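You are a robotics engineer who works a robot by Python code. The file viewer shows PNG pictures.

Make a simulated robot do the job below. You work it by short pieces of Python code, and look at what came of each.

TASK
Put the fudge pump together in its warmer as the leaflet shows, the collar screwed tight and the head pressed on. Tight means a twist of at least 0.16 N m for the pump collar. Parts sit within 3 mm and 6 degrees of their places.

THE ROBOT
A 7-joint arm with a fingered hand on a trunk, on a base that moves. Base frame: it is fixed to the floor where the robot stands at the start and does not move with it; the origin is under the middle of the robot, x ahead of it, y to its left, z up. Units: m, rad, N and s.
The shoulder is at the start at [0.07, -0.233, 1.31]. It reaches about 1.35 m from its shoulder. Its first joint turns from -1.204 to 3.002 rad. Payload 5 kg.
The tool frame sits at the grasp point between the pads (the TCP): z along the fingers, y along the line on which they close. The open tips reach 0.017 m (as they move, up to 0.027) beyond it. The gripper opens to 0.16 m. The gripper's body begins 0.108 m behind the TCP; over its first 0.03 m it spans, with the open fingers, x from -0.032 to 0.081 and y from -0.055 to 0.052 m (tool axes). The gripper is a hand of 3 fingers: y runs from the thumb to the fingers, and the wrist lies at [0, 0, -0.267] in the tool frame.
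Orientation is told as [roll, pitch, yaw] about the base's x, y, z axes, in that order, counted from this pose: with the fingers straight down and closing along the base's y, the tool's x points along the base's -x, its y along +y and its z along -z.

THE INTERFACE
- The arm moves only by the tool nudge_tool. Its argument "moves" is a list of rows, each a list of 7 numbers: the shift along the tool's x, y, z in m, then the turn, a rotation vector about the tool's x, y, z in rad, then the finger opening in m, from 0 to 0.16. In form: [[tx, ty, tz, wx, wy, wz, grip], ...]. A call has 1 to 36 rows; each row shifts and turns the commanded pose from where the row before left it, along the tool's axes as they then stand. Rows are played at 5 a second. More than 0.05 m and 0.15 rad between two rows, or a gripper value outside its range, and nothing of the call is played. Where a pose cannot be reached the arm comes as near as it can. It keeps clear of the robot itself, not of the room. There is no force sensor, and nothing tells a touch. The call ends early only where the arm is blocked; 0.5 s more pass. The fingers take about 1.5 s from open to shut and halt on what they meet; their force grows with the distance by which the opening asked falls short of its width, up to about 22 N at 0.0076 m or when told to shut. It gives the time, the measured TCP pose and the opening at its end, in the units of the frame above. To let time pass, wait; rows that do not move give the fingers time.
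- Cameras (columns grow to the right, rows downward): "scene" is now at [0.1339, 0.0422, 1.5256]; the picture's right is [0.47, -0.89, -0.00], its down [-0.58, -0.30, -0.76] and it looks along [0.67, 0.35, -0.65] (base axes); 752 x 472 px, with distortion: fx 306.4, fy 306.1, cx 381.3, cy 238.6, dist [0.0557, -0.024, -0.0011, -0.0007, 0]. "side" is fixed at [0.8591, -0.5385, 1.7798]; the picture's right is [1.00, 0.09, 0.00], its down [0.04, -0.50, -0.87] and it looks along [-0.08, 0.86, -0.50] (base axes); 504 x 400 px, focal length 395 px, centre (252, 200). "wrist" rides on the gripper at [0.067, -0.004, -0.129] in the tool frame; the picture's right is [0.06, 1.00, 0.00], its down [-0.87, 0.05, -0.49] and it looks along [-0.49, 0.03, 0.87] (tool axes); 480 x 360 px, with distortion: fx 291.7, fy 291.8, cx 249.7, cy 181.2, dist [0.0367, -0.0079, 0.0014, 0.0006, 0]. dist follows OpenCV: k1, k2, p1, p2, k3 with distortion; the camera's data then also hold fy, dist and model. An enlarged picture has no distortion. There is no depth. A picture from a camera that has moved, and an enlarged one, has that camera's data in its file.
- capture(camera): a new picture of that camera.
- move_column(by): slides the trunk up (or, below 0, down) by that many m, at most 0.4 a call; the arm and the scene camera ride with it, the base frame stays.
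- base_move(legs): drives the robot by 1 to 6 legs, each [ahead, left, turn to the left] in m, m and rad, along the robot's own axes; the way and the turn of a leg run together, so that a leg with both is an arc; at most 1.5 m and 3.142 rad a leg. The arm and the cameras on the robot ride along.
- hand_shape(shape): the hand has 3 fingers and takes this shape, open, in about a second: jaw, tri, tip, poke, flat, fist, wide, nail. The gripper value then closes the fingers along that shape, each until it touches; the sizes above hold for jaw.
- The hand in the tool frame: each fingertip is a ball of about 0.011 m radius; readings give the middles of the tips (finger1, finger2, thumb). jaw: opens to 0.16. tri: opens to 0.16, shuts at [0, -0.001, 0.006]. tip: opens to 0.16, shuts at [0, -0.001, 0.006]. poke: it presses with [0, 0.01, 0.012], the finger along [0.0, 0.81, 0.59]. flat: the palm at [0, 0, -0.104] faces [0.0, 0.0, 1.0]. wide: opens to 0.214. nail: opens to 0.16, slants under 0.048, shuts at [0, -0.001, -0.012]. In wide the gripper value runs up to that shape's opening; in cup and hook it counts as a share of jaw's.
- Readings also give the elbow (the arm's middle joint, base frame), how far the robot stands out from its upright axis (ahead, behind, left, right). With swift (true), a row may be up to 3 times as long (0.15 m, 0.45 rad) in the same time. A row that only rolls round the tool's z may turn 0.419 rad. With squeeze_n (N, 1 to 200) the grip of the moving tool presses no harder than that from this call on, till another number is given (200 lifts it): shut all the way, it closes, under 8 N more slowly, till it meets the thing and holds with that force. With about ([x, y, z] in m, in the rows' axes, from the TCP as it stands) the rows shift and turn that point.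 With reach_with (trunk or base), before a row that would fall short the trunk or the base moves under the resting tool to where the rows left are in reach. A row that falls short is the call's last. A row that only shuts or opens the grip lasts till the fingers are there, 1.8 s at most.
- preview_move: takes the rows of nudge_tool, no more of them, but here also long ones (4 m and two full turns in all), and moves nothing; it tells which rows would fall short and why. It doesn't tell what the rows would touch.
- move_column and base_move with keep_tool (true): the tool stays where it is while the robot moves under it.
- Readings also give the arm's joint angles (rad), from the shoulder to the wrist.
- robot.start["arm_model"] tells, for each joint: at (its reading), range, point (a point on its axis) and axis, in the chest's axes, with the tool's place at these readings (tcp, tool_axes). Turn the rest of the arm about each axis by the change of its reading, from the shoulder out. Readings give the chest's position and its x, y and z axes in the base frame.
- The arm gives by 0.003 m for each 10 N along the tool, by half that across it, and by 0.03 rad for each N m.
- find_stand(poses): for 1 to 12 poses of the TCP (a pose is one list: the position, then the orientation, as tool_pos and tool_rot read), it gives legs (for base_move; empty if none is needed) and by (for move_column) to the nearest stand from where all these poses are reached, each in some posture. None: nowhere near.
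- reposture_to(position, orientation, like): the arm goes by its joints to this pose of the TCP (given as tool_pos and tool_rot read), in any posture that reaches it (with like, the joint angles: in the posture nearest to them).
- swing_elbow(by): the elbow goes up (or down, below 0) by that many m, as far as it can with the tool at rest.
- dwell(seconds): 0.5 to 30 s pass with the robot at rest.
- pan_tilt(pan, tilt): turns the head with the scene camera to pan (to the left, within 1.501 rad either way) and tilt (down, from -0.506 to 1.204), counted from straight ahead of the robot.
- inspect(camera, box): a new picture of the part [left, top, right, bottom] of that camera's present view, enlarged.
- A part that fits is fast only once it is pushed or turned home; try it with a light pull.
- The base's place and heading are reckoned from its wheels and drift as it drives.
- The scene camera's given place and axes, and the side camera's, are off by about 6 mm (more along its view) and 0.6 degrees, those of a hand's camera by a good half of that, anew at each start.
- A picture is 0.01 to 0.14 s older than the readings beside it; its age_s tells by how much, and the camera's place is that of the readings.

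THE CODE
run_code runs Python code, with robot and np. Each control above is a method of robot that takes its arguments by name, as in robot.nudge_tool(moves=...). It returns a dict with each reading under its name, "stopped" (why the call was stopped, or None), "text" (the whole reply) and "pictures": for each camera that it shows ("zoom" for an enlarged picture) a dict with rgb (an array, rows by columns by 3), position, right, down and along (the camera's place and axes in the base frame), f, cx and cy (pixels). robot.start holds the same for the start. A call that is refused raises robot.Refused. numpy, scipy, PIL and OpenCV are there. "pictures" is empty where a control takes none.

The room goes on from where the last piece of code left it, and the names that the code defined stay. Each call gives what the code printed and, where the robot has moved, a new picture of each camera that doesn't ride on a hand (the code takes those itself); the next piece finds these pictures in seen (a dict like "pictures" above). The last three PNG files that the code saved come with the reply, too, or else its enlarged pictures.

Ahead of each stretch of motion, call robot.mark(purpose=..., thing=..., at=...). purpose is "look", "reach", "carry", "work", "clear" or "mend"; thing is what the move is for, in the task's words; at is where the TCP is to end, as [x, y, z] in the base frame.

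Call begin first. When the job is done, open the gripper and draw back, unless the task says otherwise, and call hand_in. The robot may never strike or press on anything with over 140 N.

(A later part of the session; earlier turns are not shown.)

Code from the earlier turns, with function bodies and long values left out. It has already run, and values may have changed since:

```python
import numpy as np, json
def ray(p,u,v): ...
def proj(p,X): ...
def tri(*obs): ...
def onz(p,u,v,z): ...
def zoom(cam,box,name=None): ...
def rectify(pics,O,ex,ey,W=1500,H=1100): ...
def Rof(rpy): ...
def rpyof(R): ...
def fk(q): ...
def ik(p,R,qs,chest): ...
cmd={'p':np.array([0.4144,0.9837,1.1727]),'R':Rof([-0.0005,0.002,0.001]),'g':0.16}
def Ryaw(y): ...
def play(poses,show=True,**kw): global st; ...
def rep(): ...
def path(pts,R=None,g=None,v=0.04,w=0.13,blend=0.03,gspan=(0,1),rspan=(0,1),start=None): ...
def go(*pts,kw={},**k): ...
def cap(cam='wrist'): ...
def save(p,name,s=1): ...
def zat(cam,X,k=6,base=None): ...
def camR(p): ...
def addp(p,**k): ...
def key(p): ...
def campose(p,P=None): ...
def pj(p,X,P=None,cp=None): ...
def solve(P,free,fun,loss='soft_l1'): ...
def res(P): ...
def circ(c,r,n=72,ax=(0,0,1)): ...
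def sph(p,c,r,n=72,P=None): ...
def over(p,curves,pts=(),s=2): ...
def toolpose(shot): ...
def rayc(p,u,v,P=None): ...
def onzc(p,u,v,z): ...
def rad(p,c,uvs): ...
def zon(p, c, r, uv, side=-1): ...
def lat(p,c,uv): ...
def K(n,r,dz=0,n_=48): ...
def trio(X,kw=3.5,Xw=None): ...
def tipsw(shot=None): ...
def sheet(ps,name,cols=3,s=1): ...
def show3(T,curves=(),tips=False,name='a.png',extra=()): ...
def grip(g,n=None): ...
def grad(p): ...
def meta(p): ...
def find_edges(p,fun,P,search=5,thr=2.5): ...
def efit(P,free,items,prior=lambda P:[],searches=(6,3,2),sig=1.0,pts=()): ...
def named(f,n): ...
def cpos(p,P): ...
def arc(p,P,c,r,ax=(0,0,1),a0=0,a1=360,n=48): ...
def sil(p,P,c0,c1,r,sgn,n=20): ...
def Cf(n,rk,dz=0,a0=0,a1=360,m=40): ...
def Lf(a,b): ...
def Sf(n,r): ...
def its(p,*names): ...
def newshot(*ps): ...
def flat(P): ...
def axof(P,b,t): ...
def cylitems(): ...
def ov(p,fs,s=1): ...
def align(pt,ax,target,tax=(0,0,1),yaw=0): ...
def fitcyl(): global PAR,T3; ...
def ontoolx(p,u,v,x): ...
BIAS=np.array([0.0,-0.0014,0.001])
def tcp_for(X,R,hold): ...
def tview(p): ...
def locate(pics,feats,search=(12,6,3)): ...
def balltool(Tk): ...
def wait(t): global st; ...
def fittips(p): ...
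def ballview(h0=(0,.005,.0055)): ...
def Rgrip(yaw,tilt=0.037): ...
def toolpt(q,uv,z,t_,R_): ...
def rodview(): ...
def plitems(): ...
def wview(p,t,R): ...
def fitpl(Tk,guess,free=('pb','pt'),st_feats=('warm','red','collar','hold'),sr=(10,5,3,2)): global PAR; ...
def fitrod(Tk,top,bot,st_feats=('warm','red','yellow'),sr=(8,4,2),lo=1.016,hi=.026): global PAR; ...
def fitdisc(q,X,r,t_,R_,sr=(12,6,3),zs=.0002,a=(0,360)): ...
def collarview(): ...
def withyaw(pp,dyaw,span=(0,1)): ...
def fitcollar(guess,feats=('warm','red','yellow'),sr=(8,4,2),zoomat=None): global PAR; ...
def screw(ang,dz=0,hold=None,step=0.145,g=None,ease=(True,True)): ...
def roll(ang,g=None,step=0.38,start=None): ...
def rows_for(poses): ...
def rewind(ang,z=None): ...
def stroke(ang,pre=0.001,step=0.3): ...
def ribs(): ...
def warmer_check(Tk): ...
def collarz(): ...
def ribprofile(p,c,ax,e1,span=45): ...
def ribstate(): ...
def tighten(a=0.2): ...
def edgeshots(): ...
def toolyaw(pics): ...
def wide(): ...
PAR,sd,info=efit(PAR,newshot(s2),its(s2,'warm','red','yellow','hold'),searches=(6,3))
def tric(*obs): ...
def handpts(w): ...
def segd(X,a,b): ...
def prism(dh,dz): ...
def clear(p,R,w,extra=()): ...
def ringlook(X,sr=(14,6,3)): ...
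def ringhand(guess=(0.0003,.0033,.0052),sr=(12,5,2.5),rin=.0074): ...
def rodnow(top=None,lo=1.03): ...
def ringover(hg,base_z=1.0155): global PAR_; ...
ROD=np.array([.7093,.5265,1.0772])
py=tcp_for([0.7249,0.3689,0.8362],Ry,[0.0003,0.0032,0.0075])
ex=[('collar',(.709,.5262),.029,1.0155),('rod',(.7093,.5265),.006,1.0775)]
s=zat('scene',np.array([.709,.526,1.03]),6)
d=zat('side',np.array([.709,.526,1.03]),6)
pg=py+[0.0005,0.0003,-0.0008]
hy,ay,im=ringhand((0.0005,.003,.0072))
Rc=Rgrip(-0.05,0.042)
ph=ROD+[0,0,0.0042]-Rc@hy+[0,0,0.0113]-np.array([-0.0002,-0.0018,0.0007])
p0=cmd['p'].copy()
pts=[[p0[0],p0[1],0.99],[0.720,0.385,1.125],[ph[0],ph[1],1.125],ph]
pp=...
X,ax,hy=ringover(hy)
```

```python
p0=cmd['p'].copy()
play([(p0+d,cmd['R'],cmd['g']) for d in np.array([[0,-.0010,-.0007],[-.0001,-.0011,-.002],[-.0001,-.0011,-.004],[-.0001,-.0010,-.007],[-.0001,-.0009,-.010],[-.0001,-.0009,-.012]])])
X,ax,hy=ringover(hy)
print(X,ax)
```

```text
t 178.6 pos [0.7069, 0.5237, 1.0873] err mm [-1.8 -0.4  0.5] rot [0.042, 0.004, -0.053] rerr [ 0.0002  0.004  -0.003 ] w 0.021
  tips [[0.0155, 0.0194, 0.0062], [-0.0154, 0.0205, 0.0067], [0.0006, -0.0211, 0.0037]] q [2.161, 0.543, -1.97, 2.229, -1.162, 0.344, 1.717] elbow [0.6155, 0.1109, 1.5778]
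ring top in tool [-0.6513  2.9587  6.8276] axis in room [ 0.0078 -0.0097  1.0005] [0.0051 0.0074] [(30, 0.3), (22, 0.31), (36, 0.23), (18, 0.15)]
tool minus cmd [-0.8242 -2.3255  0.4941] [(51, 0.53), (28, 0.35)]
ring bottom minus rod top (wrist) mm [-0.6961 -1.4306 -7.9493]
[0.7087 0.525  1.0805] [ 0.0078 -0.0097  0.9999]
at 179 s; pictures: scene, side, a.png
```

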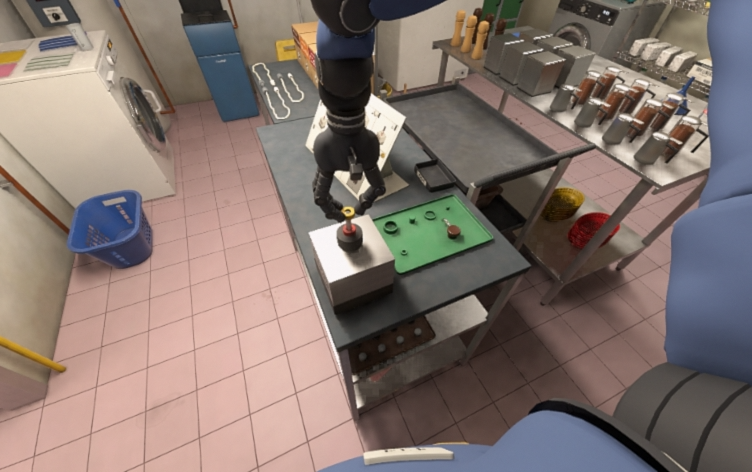

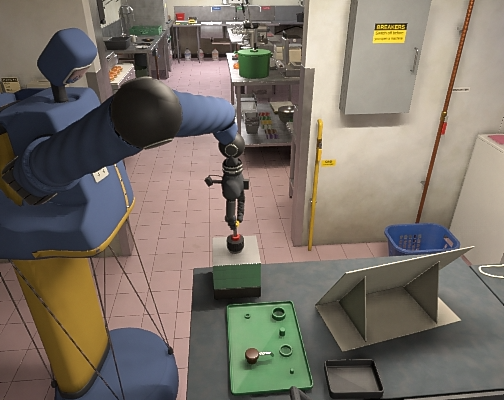

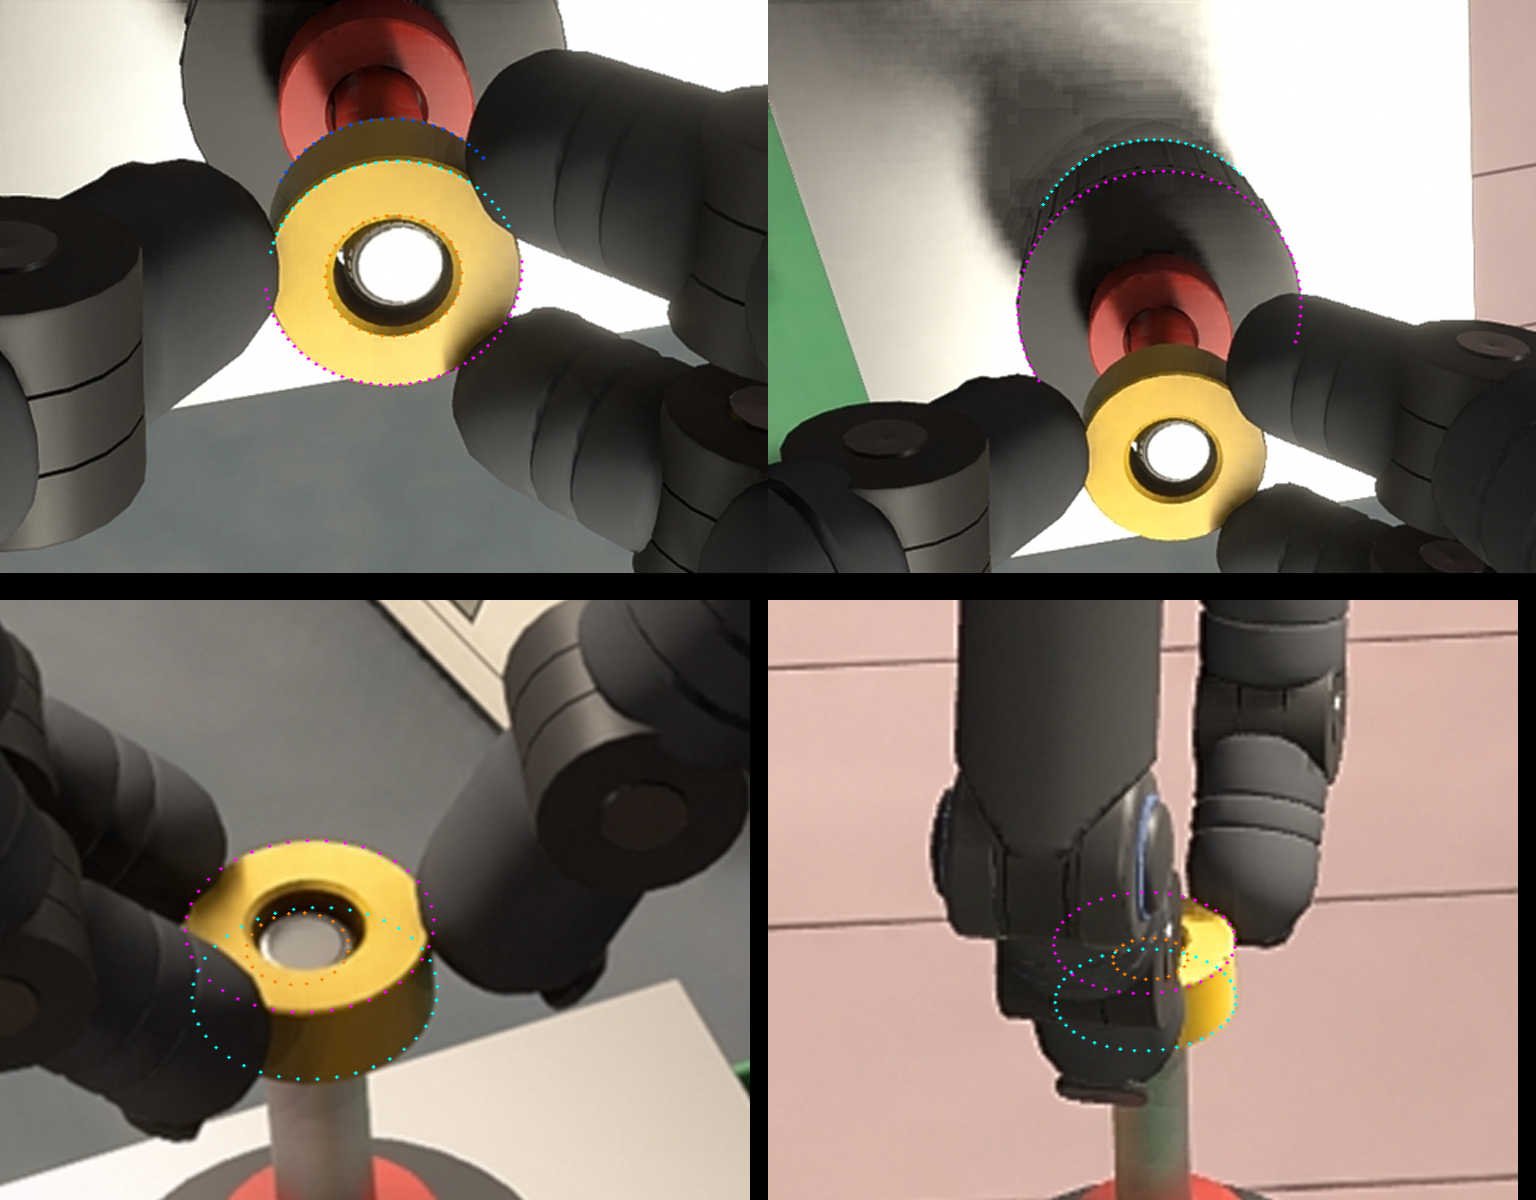

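```python
p0=cmd['p'].copy()
go(p0+[0.0002,0.0011,-0.008],p0+[0.0,0.0013,-0.0416],v=0.010,blend=0.004)
X,ax,hy=ringover(hy)
print(X,ax)
Th={'s':zat('scene',np.array([0.81,0.212,0.845]),6),'d':zat('side',np.array([0.81,0.212,0.845]),6)}
sheet([over(Th['s'],[],s=2.5)[300:900,600:1400],over(Th['d'],[],s=3)[300:900,350:1150]],'b.png',2)
```

```text
t 180.2 pos [0.7072, 0.5244, 1.0464] err mm [-1.5 -1.   1.2] rot [0.04, 0.007, -0.054] rerr [-0.0016  0.0071 -0.004 ] w 0.021
  tips [[0.0155, 0.0194, 0.0062], [-0.0154, 0.0205, 0.0067], [0.0006, -0.0211, 0.0037]] q [2.108, 0.531, -2.004, 2.231, -1.138, 0.271, 1.721] elbow [0.6314, 0.1154, 1.5523]
ring top in tool [-0.9576  2.9738  7.4296] axis in room [0.011  0.0151 1.0015] [0.0055 0.0078] [(20, 0.68), (18, 0.19), (23, 0.19), (21, 0.29)]
tool minus cmd [-0.127  -2.4543  1.7402] [(42, 0.59), (29, 0.47)]
ring bottom minus rod top (wrist) mm [  0.2733  -0.5141 -48.903 ]
[0.7097 0.5262 1.0396] [0.0109 0.0151 0.9998]
at 180 s; pictures: scene, side, a.png, b.png
```

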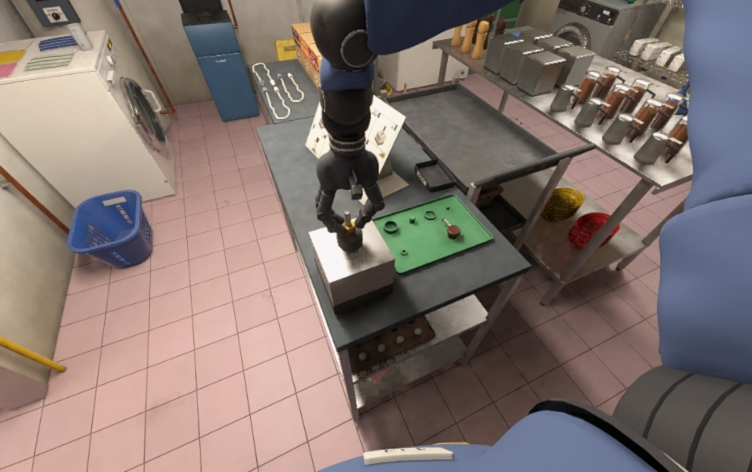

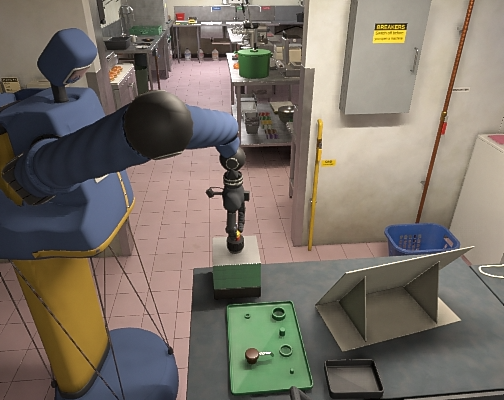

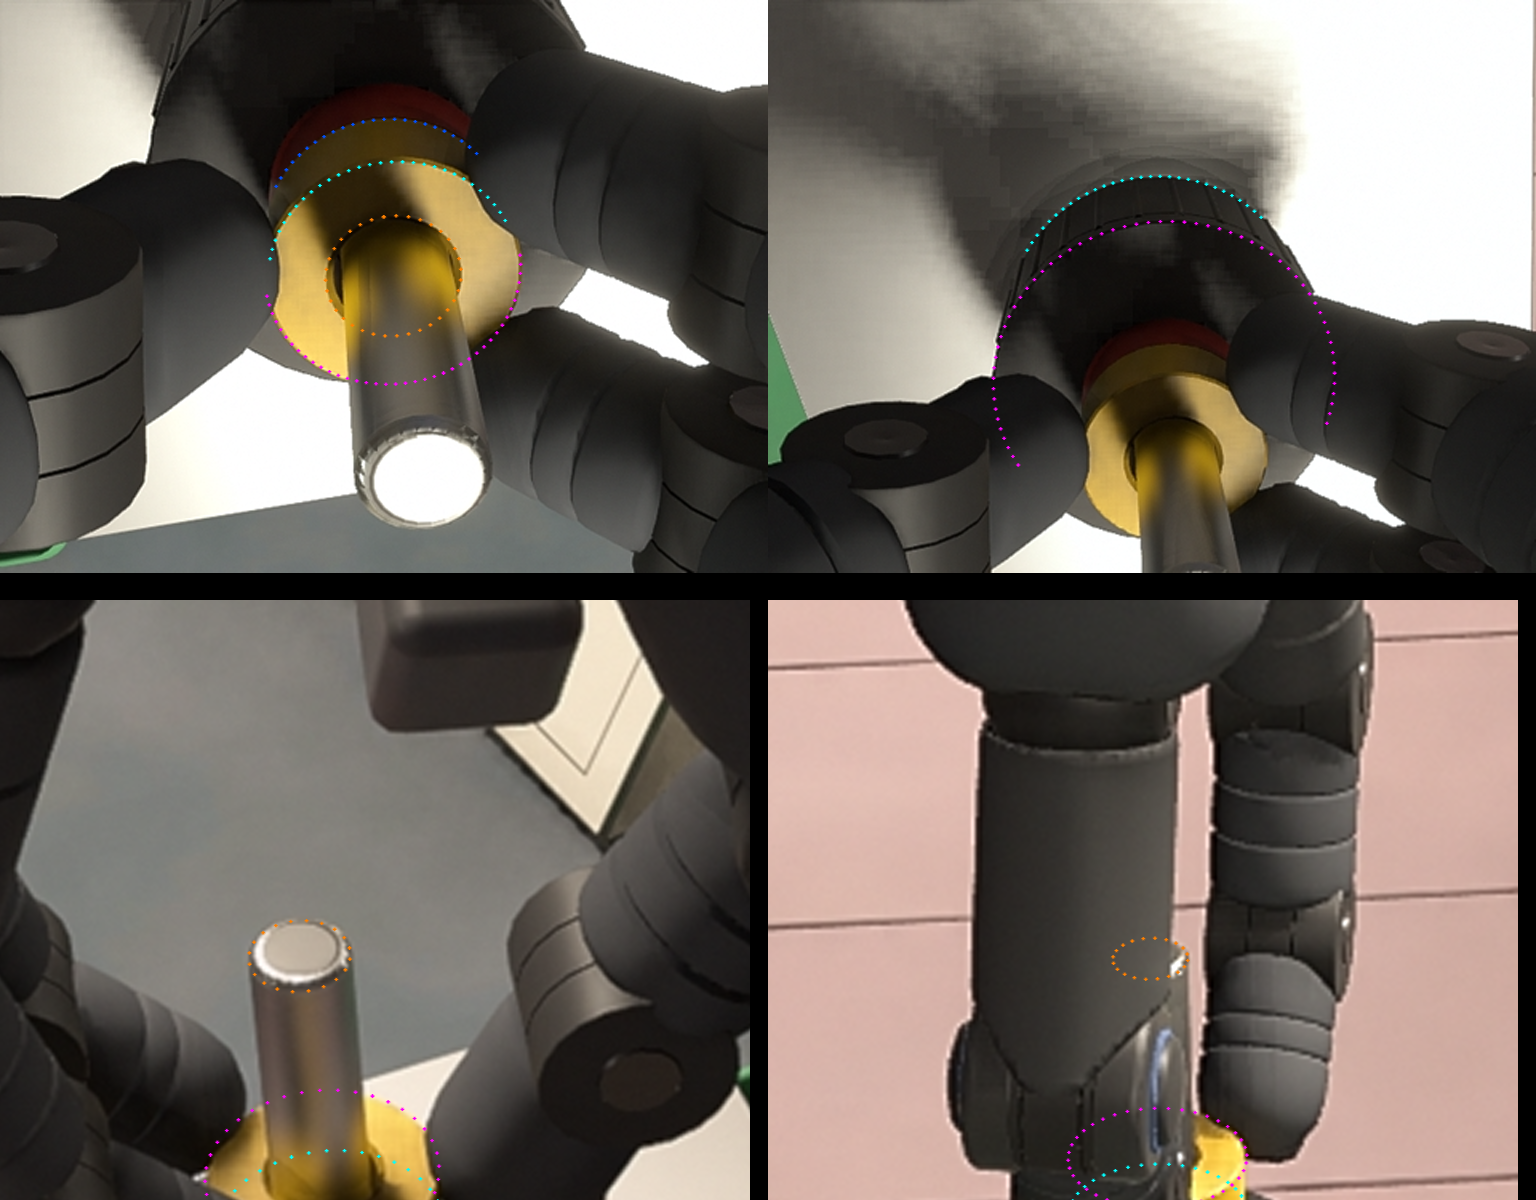

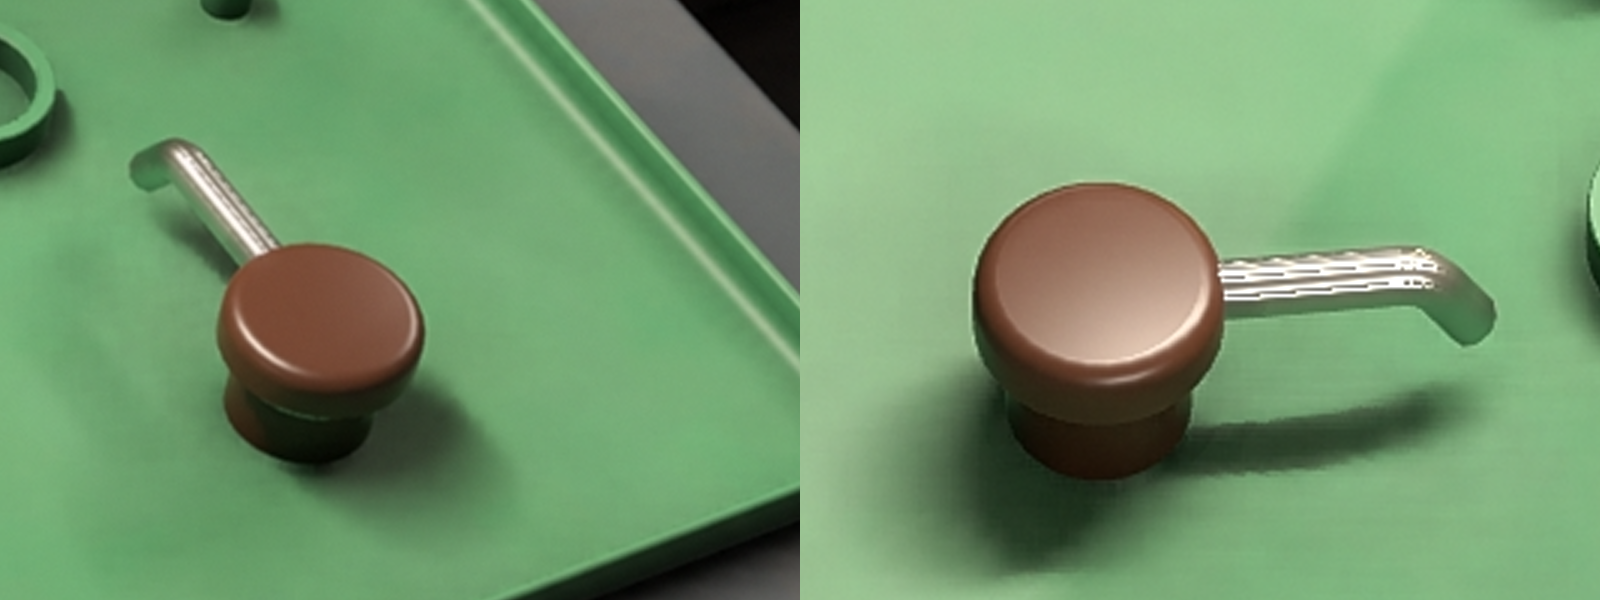

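```python
s_,d_=Th['s'],Th['d']
sw=zat('scene',np.array([0.75,0.42,0.9]),3)
PAR,sd,info=efit(PAR,newshot(sw),its(sw,'warm','hold'),searches=(6,3));print(info)
def S(u,v): return ((u+600+.5)/2.5-.5,(v+300+.5)/2.5-.5)
def D(u,v): return ((u-800+350+.5)/3-.5,(v+300+.5)/3-.5)
print('top',tric((s_,*S(322,310)),(d_,*D(1098,275))))
print('bend',tric((s_,*S(177,157)),(d_,*D(1425,276))))
print('tip',tric((s_,*S(146,177)),(d_,*D(1478,326))))
ez=np.array([0,0,1.])
def revsil(p,P,c,prof,a0=0,a1=360,n=60,ax=ez):
    """outer silhouette of convex solid of revolution; prof list of (r,z)"""
    pts=np.concatenate([circ(c+ax*z,r,180,ax) for r,z in prof]);uv=pj(p,pts,P)
    c0=pj(p,c,P);up=pj(p,c+ax*.01,P)-c0;a_up=np.arctan2(up[1],up[0])
    an=a_up+np.radians(np.linspace(a0,a1,n));dirs=np.c_[np.cos(an),np.sin(an)]
    return pts[np.argmax(uv@dirs.T,axis=0)]
PAR['H']=np.array([0.7922,0.208,0.8531]);PAR['Hk']=np.array([.020,.003,.0105,.0150,.0284]) # r, fillet, knob thickness, stem r, height
PAR['Sp']=np.array([np.radians(10),-.014,0.,.0045]) # yaw, z at axis, slope, r
def kprof(P):
    r,f,t,rs,h=P['Hk'];return [(r-f+f*np.sin(a),-f+f*np.cos(a)) for a in np.linspace(0,np.pi/2,7)]
k1=named(lambda p,P:revsil(p,P,P['H'],kprof(P),-85,85,40),'ktop')
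k2=named(lambda p,P:arc(p,P,P['H']-ez*P['Hk'][2],P['Hk'][0],ez,-75,75,30),'kbot')
k3=named(lambda p,P:arc(p,P,P['H']-ez*P['Hk'][4],P['Hk'][3],ez,-80,80,30),'sbot')
def spt(P,l): y,z,sl,r=P['Sp'];return P['H']+np.array([l*np.cos(y),l*np.sin(y),z+sl*l])
sp=[named(lambda p,P,s=s:sil(p,P,spt(P,.026),spt(P,.050),P['Sp'][3],s),'sp%d'%s) for s in(1,-1)]
fs=[k1,k2,k3]+sp
sheet([over(s_,[f(s_,PAR) for f in fs],s=2.5)[300:900,600:1400],over(d_,[f(d_,PAR) for f in fs],s=3)[300:900,350:1150]],'b.png',2)
```

```text
[('scene', 81, 'cmmcpm', 21, 0.23), ('scene', 81, 'cpmcpp', 11, 0.63), ('scene', 81, 'cppcmp', 24, 0.19), ('scene', 81, 'cmpcmm', 24, 0.21), ('scene', 81, 'hold_rho', 38, 1.08), ('scene', 81, 'hold_rhi', 40, 0.64)]
top [0.7931 0.2074 0.8547]
bend [0.8441 0.2165 0.8487]
tip [0.8523 0.2179 0.8355]
at 180 s; pictures: b.png
```

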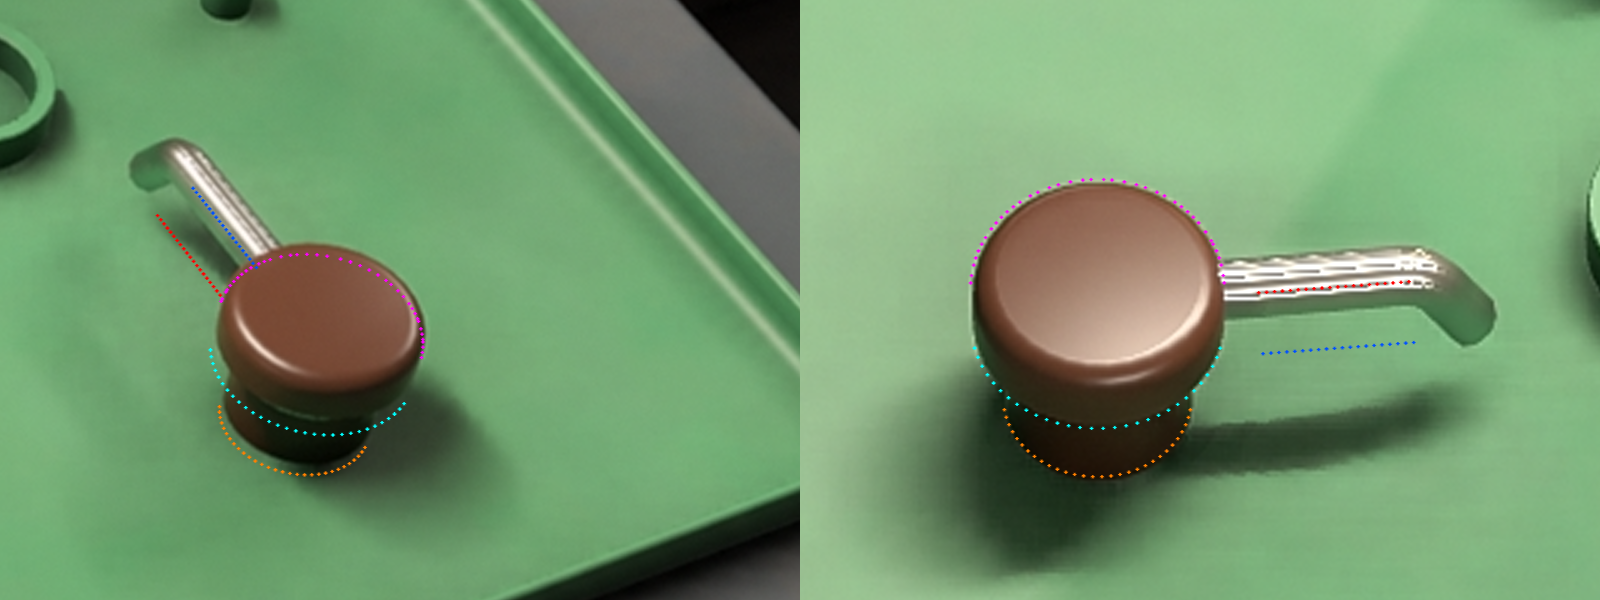

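```python
PAR['H']=np.array([0.7931,0.2070,0.8547]);PAR['Sp']=np.array([np.radians(10.3),-.006,0.,.004]);PAR['Hk']=np.array([.020,.003,.0105,.0150,.0300])
P0={k:PAR[k].copy() for k in('H','Sp','Hk')}
PAR,sd,info=efit(PAR,['H','Sp','Hk'],[(p,f) for p in(s_,d_) for f in fs],prior=lambda P:[(P['Hk']-P0['Hk'])/np.array([.002,.001,.003,.003,.003]),(P['Sp']-P0['Sp'])/np.array([.2,.005,.05,.002])],searches=(5,3,2))
print(info);print(PAR['H'],PAR['Hk']*1e3,np.degrees(PAR['Sp'][0]),PAR['Sp'][1:],sd)
sheet([over(s_,[f(s_,PAR) for f in fs],s=4)[600:1300,1100:1900],over(d_,[f(d_,PAR) for f in fs],s=4)[500:1200,650:1450]],'b.png',2)
e1=PAR['cpm']-PAR['cmm'];e2=PAR['cpp']-PAR['cpm'];e3=PAR['cpp']-PAR['cmp'];e4=PAR['cmp']-PAR['cmm']
print([np.degrees(np.arctan2(e[1],e[0])) for e in(e1,e2,e3,e4)])
```

```text
[('scene', 81, 'ktop', 33, 0.61), ('scene', 81, 'kbot', 22, 0.61), ('scene', 81, 'sbot', 28, 0.69), ('scene', 81, 'sp1', 20, 0.25), ('scene', 81, 'sp-1', 17, 0.32), ('side', 81, 'ktop', 39, 0.64), ('side', 81, 'kbot', 25, 0.3), ('side', 81, 'sbot', 27, 0.75), ('side', 81, 'sp1', 19, 0.22), ('side', 81, 'sp-1', 20, 0.68)]
[0.7929 0.2066 0.8558] [19.4412  3.8307 11.1666 15.1342 29.4368] 10.588891048730432 [-0.0075 -0.0003  0.004 ] {'H': array([0.0001, 0.0001, 0.0006]), 'Sp': array([0.0024, 0.0008, 0.0125, 0.0001]), 'Hk': array([0.0002, 0.001 , 0.0006, 0.0002, 0.0007])}
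[np.float64(10.332458367950554), np.float64(100.22591348104496), np.float64(10.245468386233913), np.float64(100.37685040553723)]
at 180 s; pictures: b.png
```

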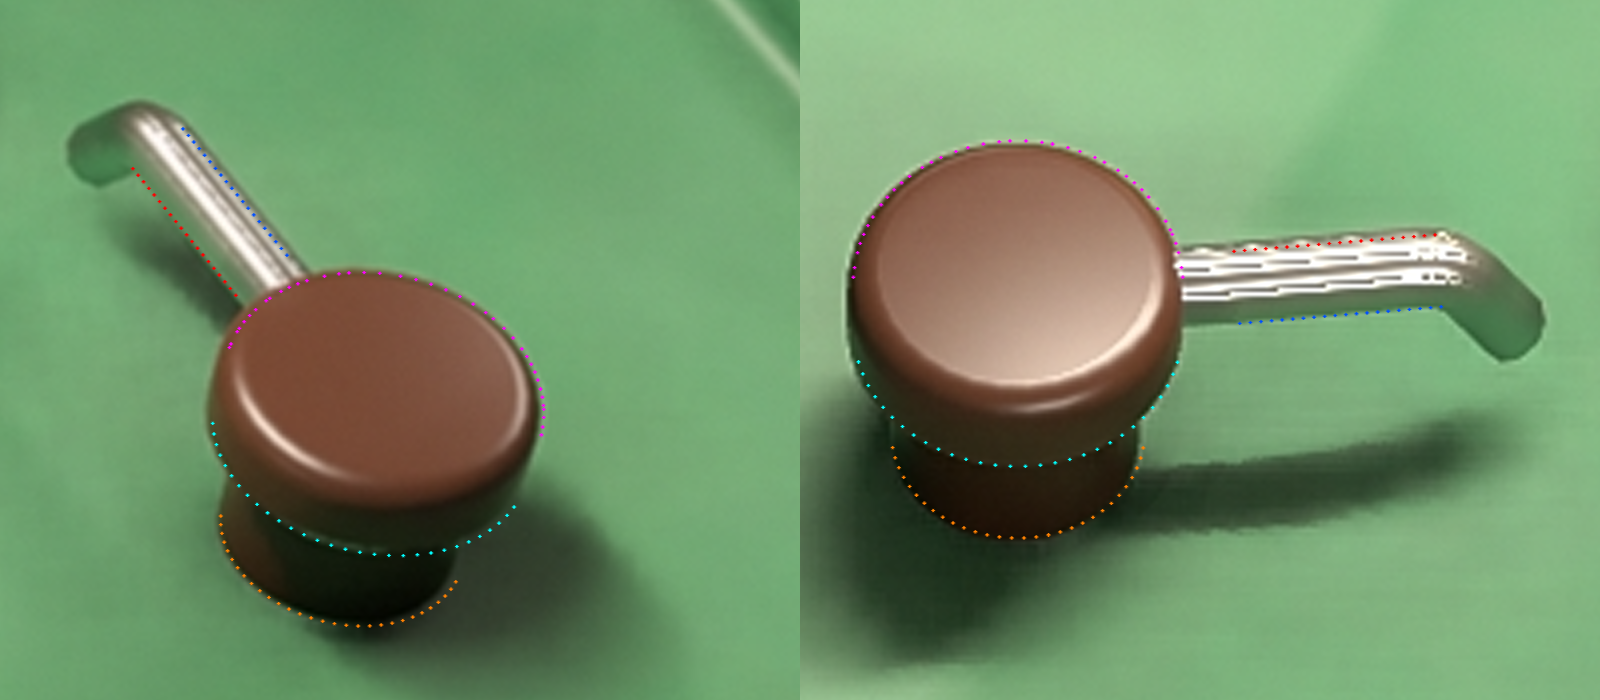

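```python
Rh=Rgrip(np.radians(10.5),0.03)
HT0=np.array([0.7929,0.2067,0.8550])
pk=tcp_for(HT0,Rh,[0.0,0.0026,-0.0008])
print(pk)
p0=cmd['p'].copy()
ex=[('collar',(.709,.5262),.029,1.0155),('rod',(.7093,.5265),.006,1.0775)]
pp=path([[p0[0],p0[1],1.127],[0.735,0.42,1.12],[pk[0],pk[1],0.95],pk+[0,0,0.028]],R=Rh,g=0.050,v=0.036,blend=0.04,gspan=(0.3,0.9),rspan=(0.25,0.9),start=(p0,cmd['R'],0.031))
cs=[clear(p+BIAS,R,g,ex) for p,R,g in pp];print({k:min(c[k] for c in cs) for k in cs[0]}, clear(pk+BIAS,Rh,0.05,ex))
robot.mark(purpose='clear',thing='yellow ring',at=[float(p0[0]),float(p0[1]),1.125])
grip(0.031)
robot.mark(purpose='reach',thing='head',at=[float(v) for v in pk])
play(pp)
w=zat('wrist',(250,185),2.2);q=tview(w)
s=zat('scene',np.array([.709,.526,1.03]),6)
t_=cmd['p']+BIAS;R_=cmd['R']
cv=[(circ(HT0-ez*.004,.0197,40)-t_)@R_,(circ(HT0-ez*.030,.015,40)-t_)@R_,(np.array([spt(PAR,l) for l in np.linspace(.02,.05,10)])-t_)@R_]
sheet([over(q,cv,s=1.6),over(s,[],s=2)[100:700,450:1100]],'a.png',2)
```

```text
[0.7934 0.2056 0.8531]
{'rimx': 54.2, 'rimy': 161.7, 'warmer': 69.2, 'cup': 111.0, 'hold': 116.1, 'speg': 85.2, 'phold': 70.0, 'peg': 96.6, 'collar': 23.5, 'rod': 11.8} {'rimx': 39.3, 'rimy': 153.4, 'warmer': 180.6, 'cup': 98.7, 'hold': 106.7, 'speg': 74.6, 'phold': 59.1, 'peg': 89.5, 'collar': 230.5, 'rod': 253.8}
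t 181.2 pos [0.7072, 0.5245, 1.0462] err mm [-1.5 -0.9  1. ] rot [0.041, 0.004, -0.055] rerr [-0.0008  0.004  -0.005 ] w 0.0309
  tips [[0.0149, 0.0259, 0.006], [-0.0156, 0.0258, 0.0062], [0.0006, -0.0273, 0.004]] q [2.108, 0.531, -2.004, 2.231, -1.136, 0.269, 1.721] elbow [0.6314, 0.1154, 1.5523]
t 185.2 pos [0.7932, 0.2058, 0.8828] err mm [-0.2  0.2  1.7] rot [0.035, 0.002, 0.187] rerr [0.0045 0.0029 0.0037] w 0.0498
  tips [[0.0149, 0.0353, 0.0068], [-0.0151, 0.0356, 0.0072], [0.0009, -0.0369, 0.005]] q [1.927, 0.99, -2.206, 1.967, -1.169, 0.073, 0.744] elbow [0.513, -0.083, 1.4046]
at 185 s; pictures: scene, side, a.png
```

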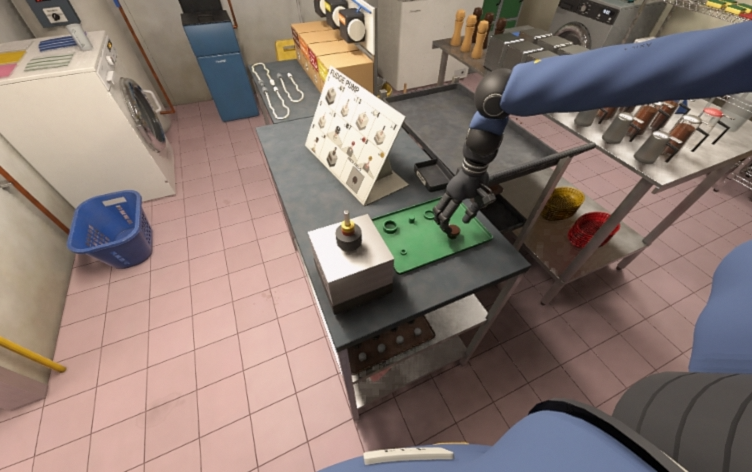

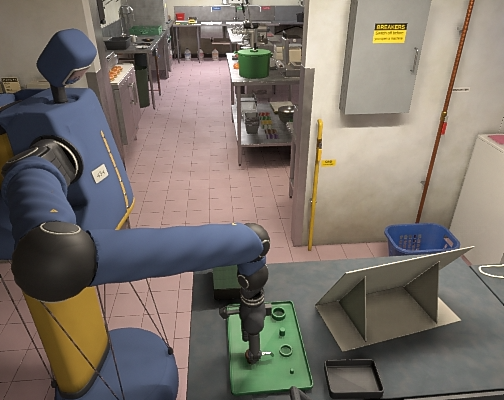

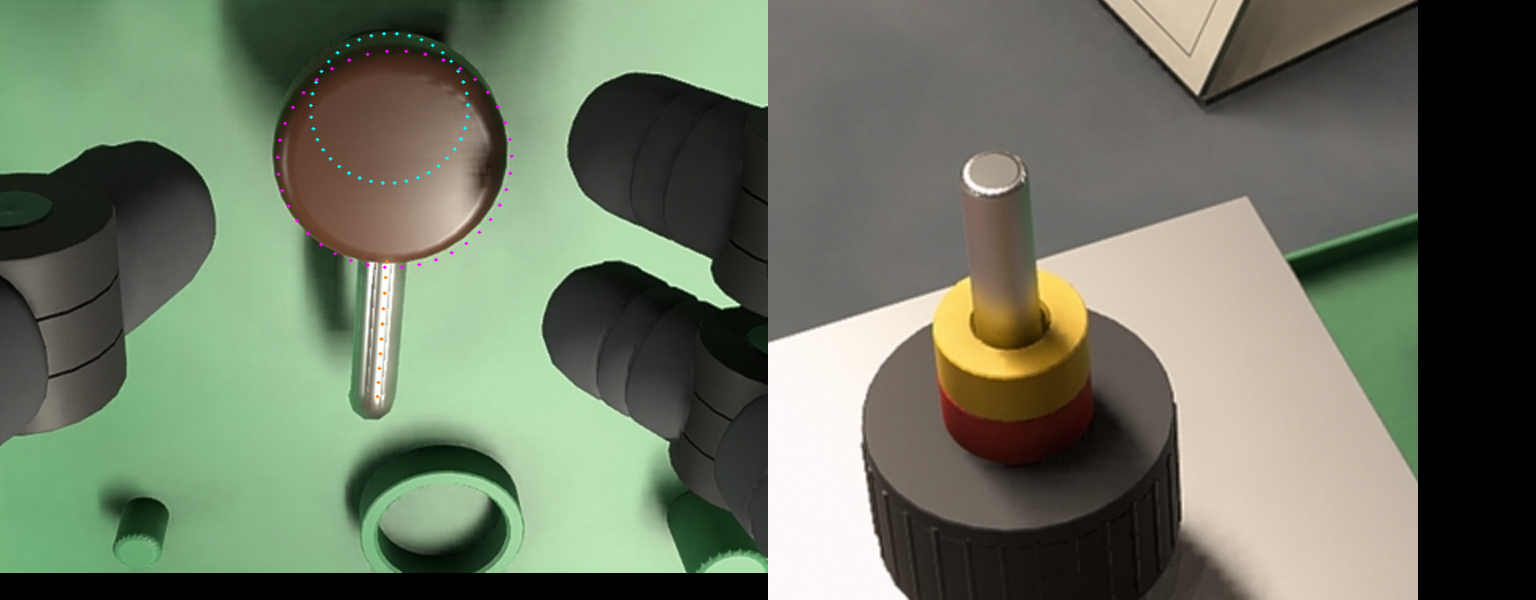

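```python
def headfit(q,h0,yaw0=np.pi,sr=(10,5,2.5),zs=.0005,free_ax=False,extra=()):
    """head in tool frame: top centre h, axis a, spout azimuth in the tool's xy"""
    Q=dict(PAR);a0=cmd['R'].T@ez;Q['h']=np.array(h0,float);Q['a']=a0[:2].copy();Q['y']=np.array([yaw0]);Q['kr']=np.array([.0197])
    ax=lambda P:np.array([P['a'][0],P['a'][1],-1.])/np.sqrt(1+P['a']@P['a'])
    def prof(P):
        r=P['kr'][0];f=.0038
        return [(r-f+f*np.sin(a),-f+f*np.cos(a)) for a in np.linspace(0,np.pi/2,7)]+[(r-.0002,-.0110)]
    def spd(P):
        d=np.array([np.cos(P['y'][0]),np.sin(P['y'][0]),0]);d-=ax(P)*(d@ax(P));return d/np.linalg.norm(d)
    sp_=lambda P,l:P['h']-ax(P)*.0072+spd(P)*l
    fs=[named(lambda p,P:revsil(p,P,P['h'],prof(P),0,354,60,ax(P)),'knob')]+[named(lambda p,P,s=s:sil(p,P,sp_(P,.026),sp_(P,.050),.004,s),'sp%d'%s) for s in(1,-1)]
    Q,sd,info=efit(Q,['h','a','y','kr'],[(q,f) for f in fs],prior=lambda P:[(P['a']-a0[:2])/(.03 if free_ax else .003),(P['h'][2:]-h0[2])/zs,(P['kr']-.0197)/.0001],searches=sr)
    dw=cmd['R']@spd(Q)
    print('head top in tool',Q['h']*1e3,'r',Q['kr']*1e3,'axis room',cmd['R']@ax(Q),sd['a'],'spout room deg (cmd R)',np.degrees(np.arctan2(dw[1],dw[0])),[i[3:] for i in info])
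    return Q['h'],ax(Q),spd(Q),over(q,[f(q,Q) for f in fs],s=1.6)
h0=(HT0-t_)@R_;print(h0*1e3)
h,a,sd_,im=headfit(q,h0)
sheet([im],'a.png',1)
```

```text
[ 0.      1.7601 27.1874]
head top in tool [ 0.9071  0.9443 28.2254] r [19.7223] axis room [0.0012 0.0001 1.    ] [0.0031 0.0028] spout room deg (cmd R) 11.977039665595465 [(55, 0.24), (17, 1.76), (18, 1.48)]
at 185 s; pictures: a.png
```

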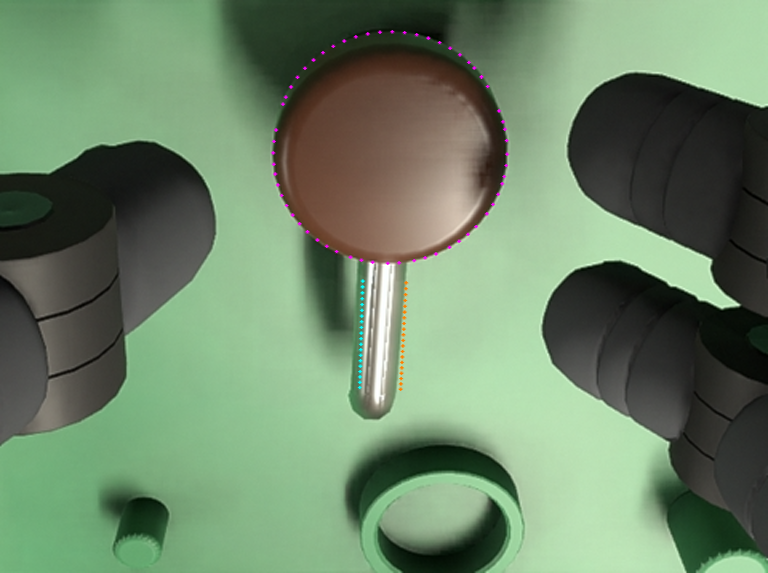

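```python
pg=cmd['p']+cmd['R']@(h-np.array([0.0,0.0023,-0.0006]));print(pg)
go(pg,v=0.012,g=0.046)
grip(0.026,8)
w=zat('wrist',(250,185),2.2);q=tview(w)
h,a,sd_,im=headfit(q,np.array([0,.0026,-.0006]),yaw0=np.pi+0.005,sr=(8,3,2),zs=.001)
d=zat('side',HT0,6);s=zat('scene',HT0,6)
sheet([im,over(d,[],s=3)[300:900,350:1150],over(s,[],s=2.5)[300:900,600:1400]],'a.png',2)
```

```text
[0.7926 0.2049 0.8523]
t 186.6 pos [0.7914, 0.2058, 0.8538] err mm [-1.2  0.9  1.5] rot [0.035, 0.002, 0.187] rerr [0.0045 0.0029 0.0037] w 0.0467
  tips [[0.0155, 0.0331, 0.0064], [-0.0144, 0.0342, 0.0075], [-0.0002, -0.0356, 0.0053]] q [1.878, 0.986, -2.21, 1.955, -1.138, 0.04, 0.735] elbow [0.5182, -0.083, 1.3903]
t 187.7 pos [0.7924, 0.205, 0.8532] err mm [-0.2  0.1  0.9] rot [0.035, 0.002, 0.187] rerr [0.0045 0.0029 0.0037] w 0.0314
  tips [[0.0146, 0.0263, 0.0064], [-0.0149, 0.0272, 0.0063], [0.0, -0.0253, 0.0051]] q [1.878, 0.986, -2.21, 1.953, -1.138, 0.038, 0.733] elbow [0.5163, -0.0854, 1.391]
head top in tool [-3.0083  3.1525  4.5247] r [19.8879] axis room [0.0014 0.0005 1.    ] [0.0031 0.003 ] spout room deg (cmd R) 9.142368973408272 [(38, 0.71), (18, 1.38), (17, 1.61)]
at 188 s; pictures: scene, side, a.png
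```

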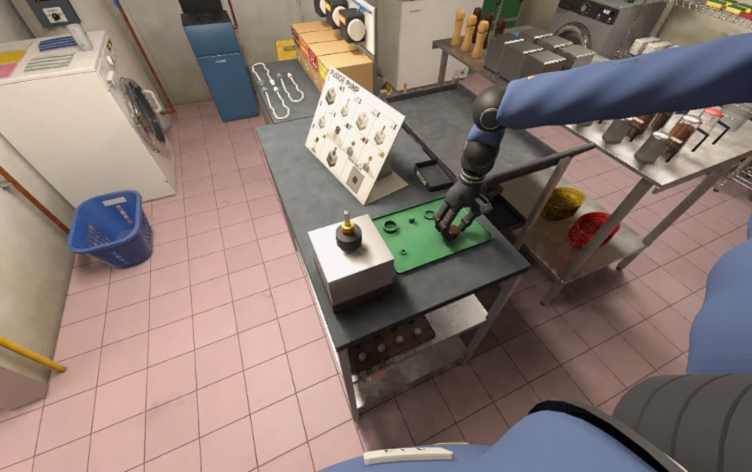

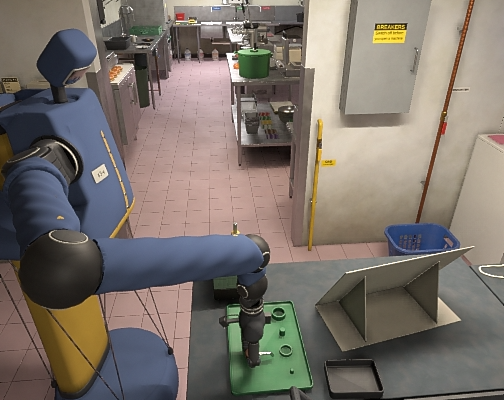

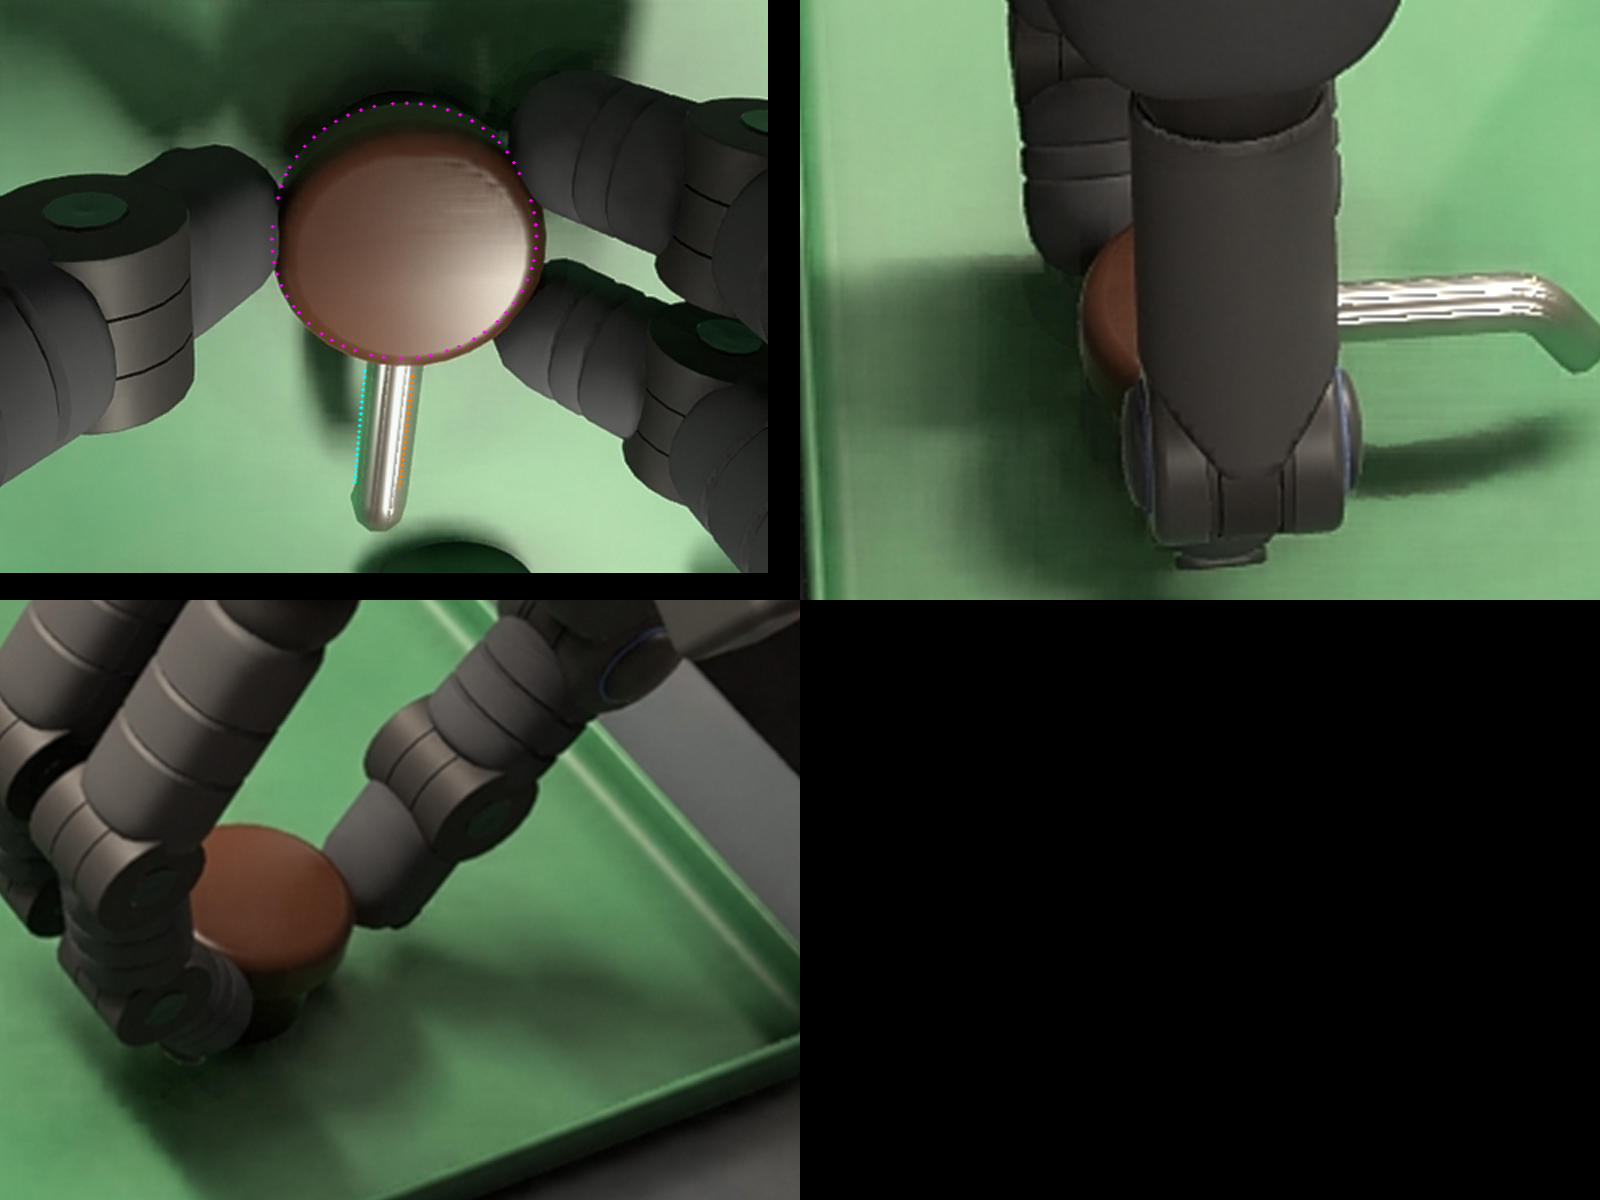

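```python
w=zat('wrist',(256,180),2.6);q=tview(w)
h,a,sd_,im=headfit(q,np.array([-0.0015,.0036,-.001]),yaw0=np.pi+0.005,sr=(3,2,1.5),zs=.002,free_ax=True)
# fixed cameras
Q=dict(PAR);print(PAR['H'])
cvs=lambda p:[f(p,PAR) for f in fs]
sheet([im,over(q,[],s=1.6),over(d,cvs(d),s=3)[300:900,450:1250],over(s,cvs(s),s=2.5)[300:900,600:1400]],'a.png',2)
```

```text
head top in tool [-1.6005  3.9115 -0.8132] r [19.6833] axis room [0.0329 0.0301 0.999 ] [0.019 0.016] spout room deg (cmd R) 10.174264488391312 [(36, 0.38), (8, 0.61), (20, 0.33)]
[0.7929 0.2066 0.8558]
at 188 s; pictures: a.png
```

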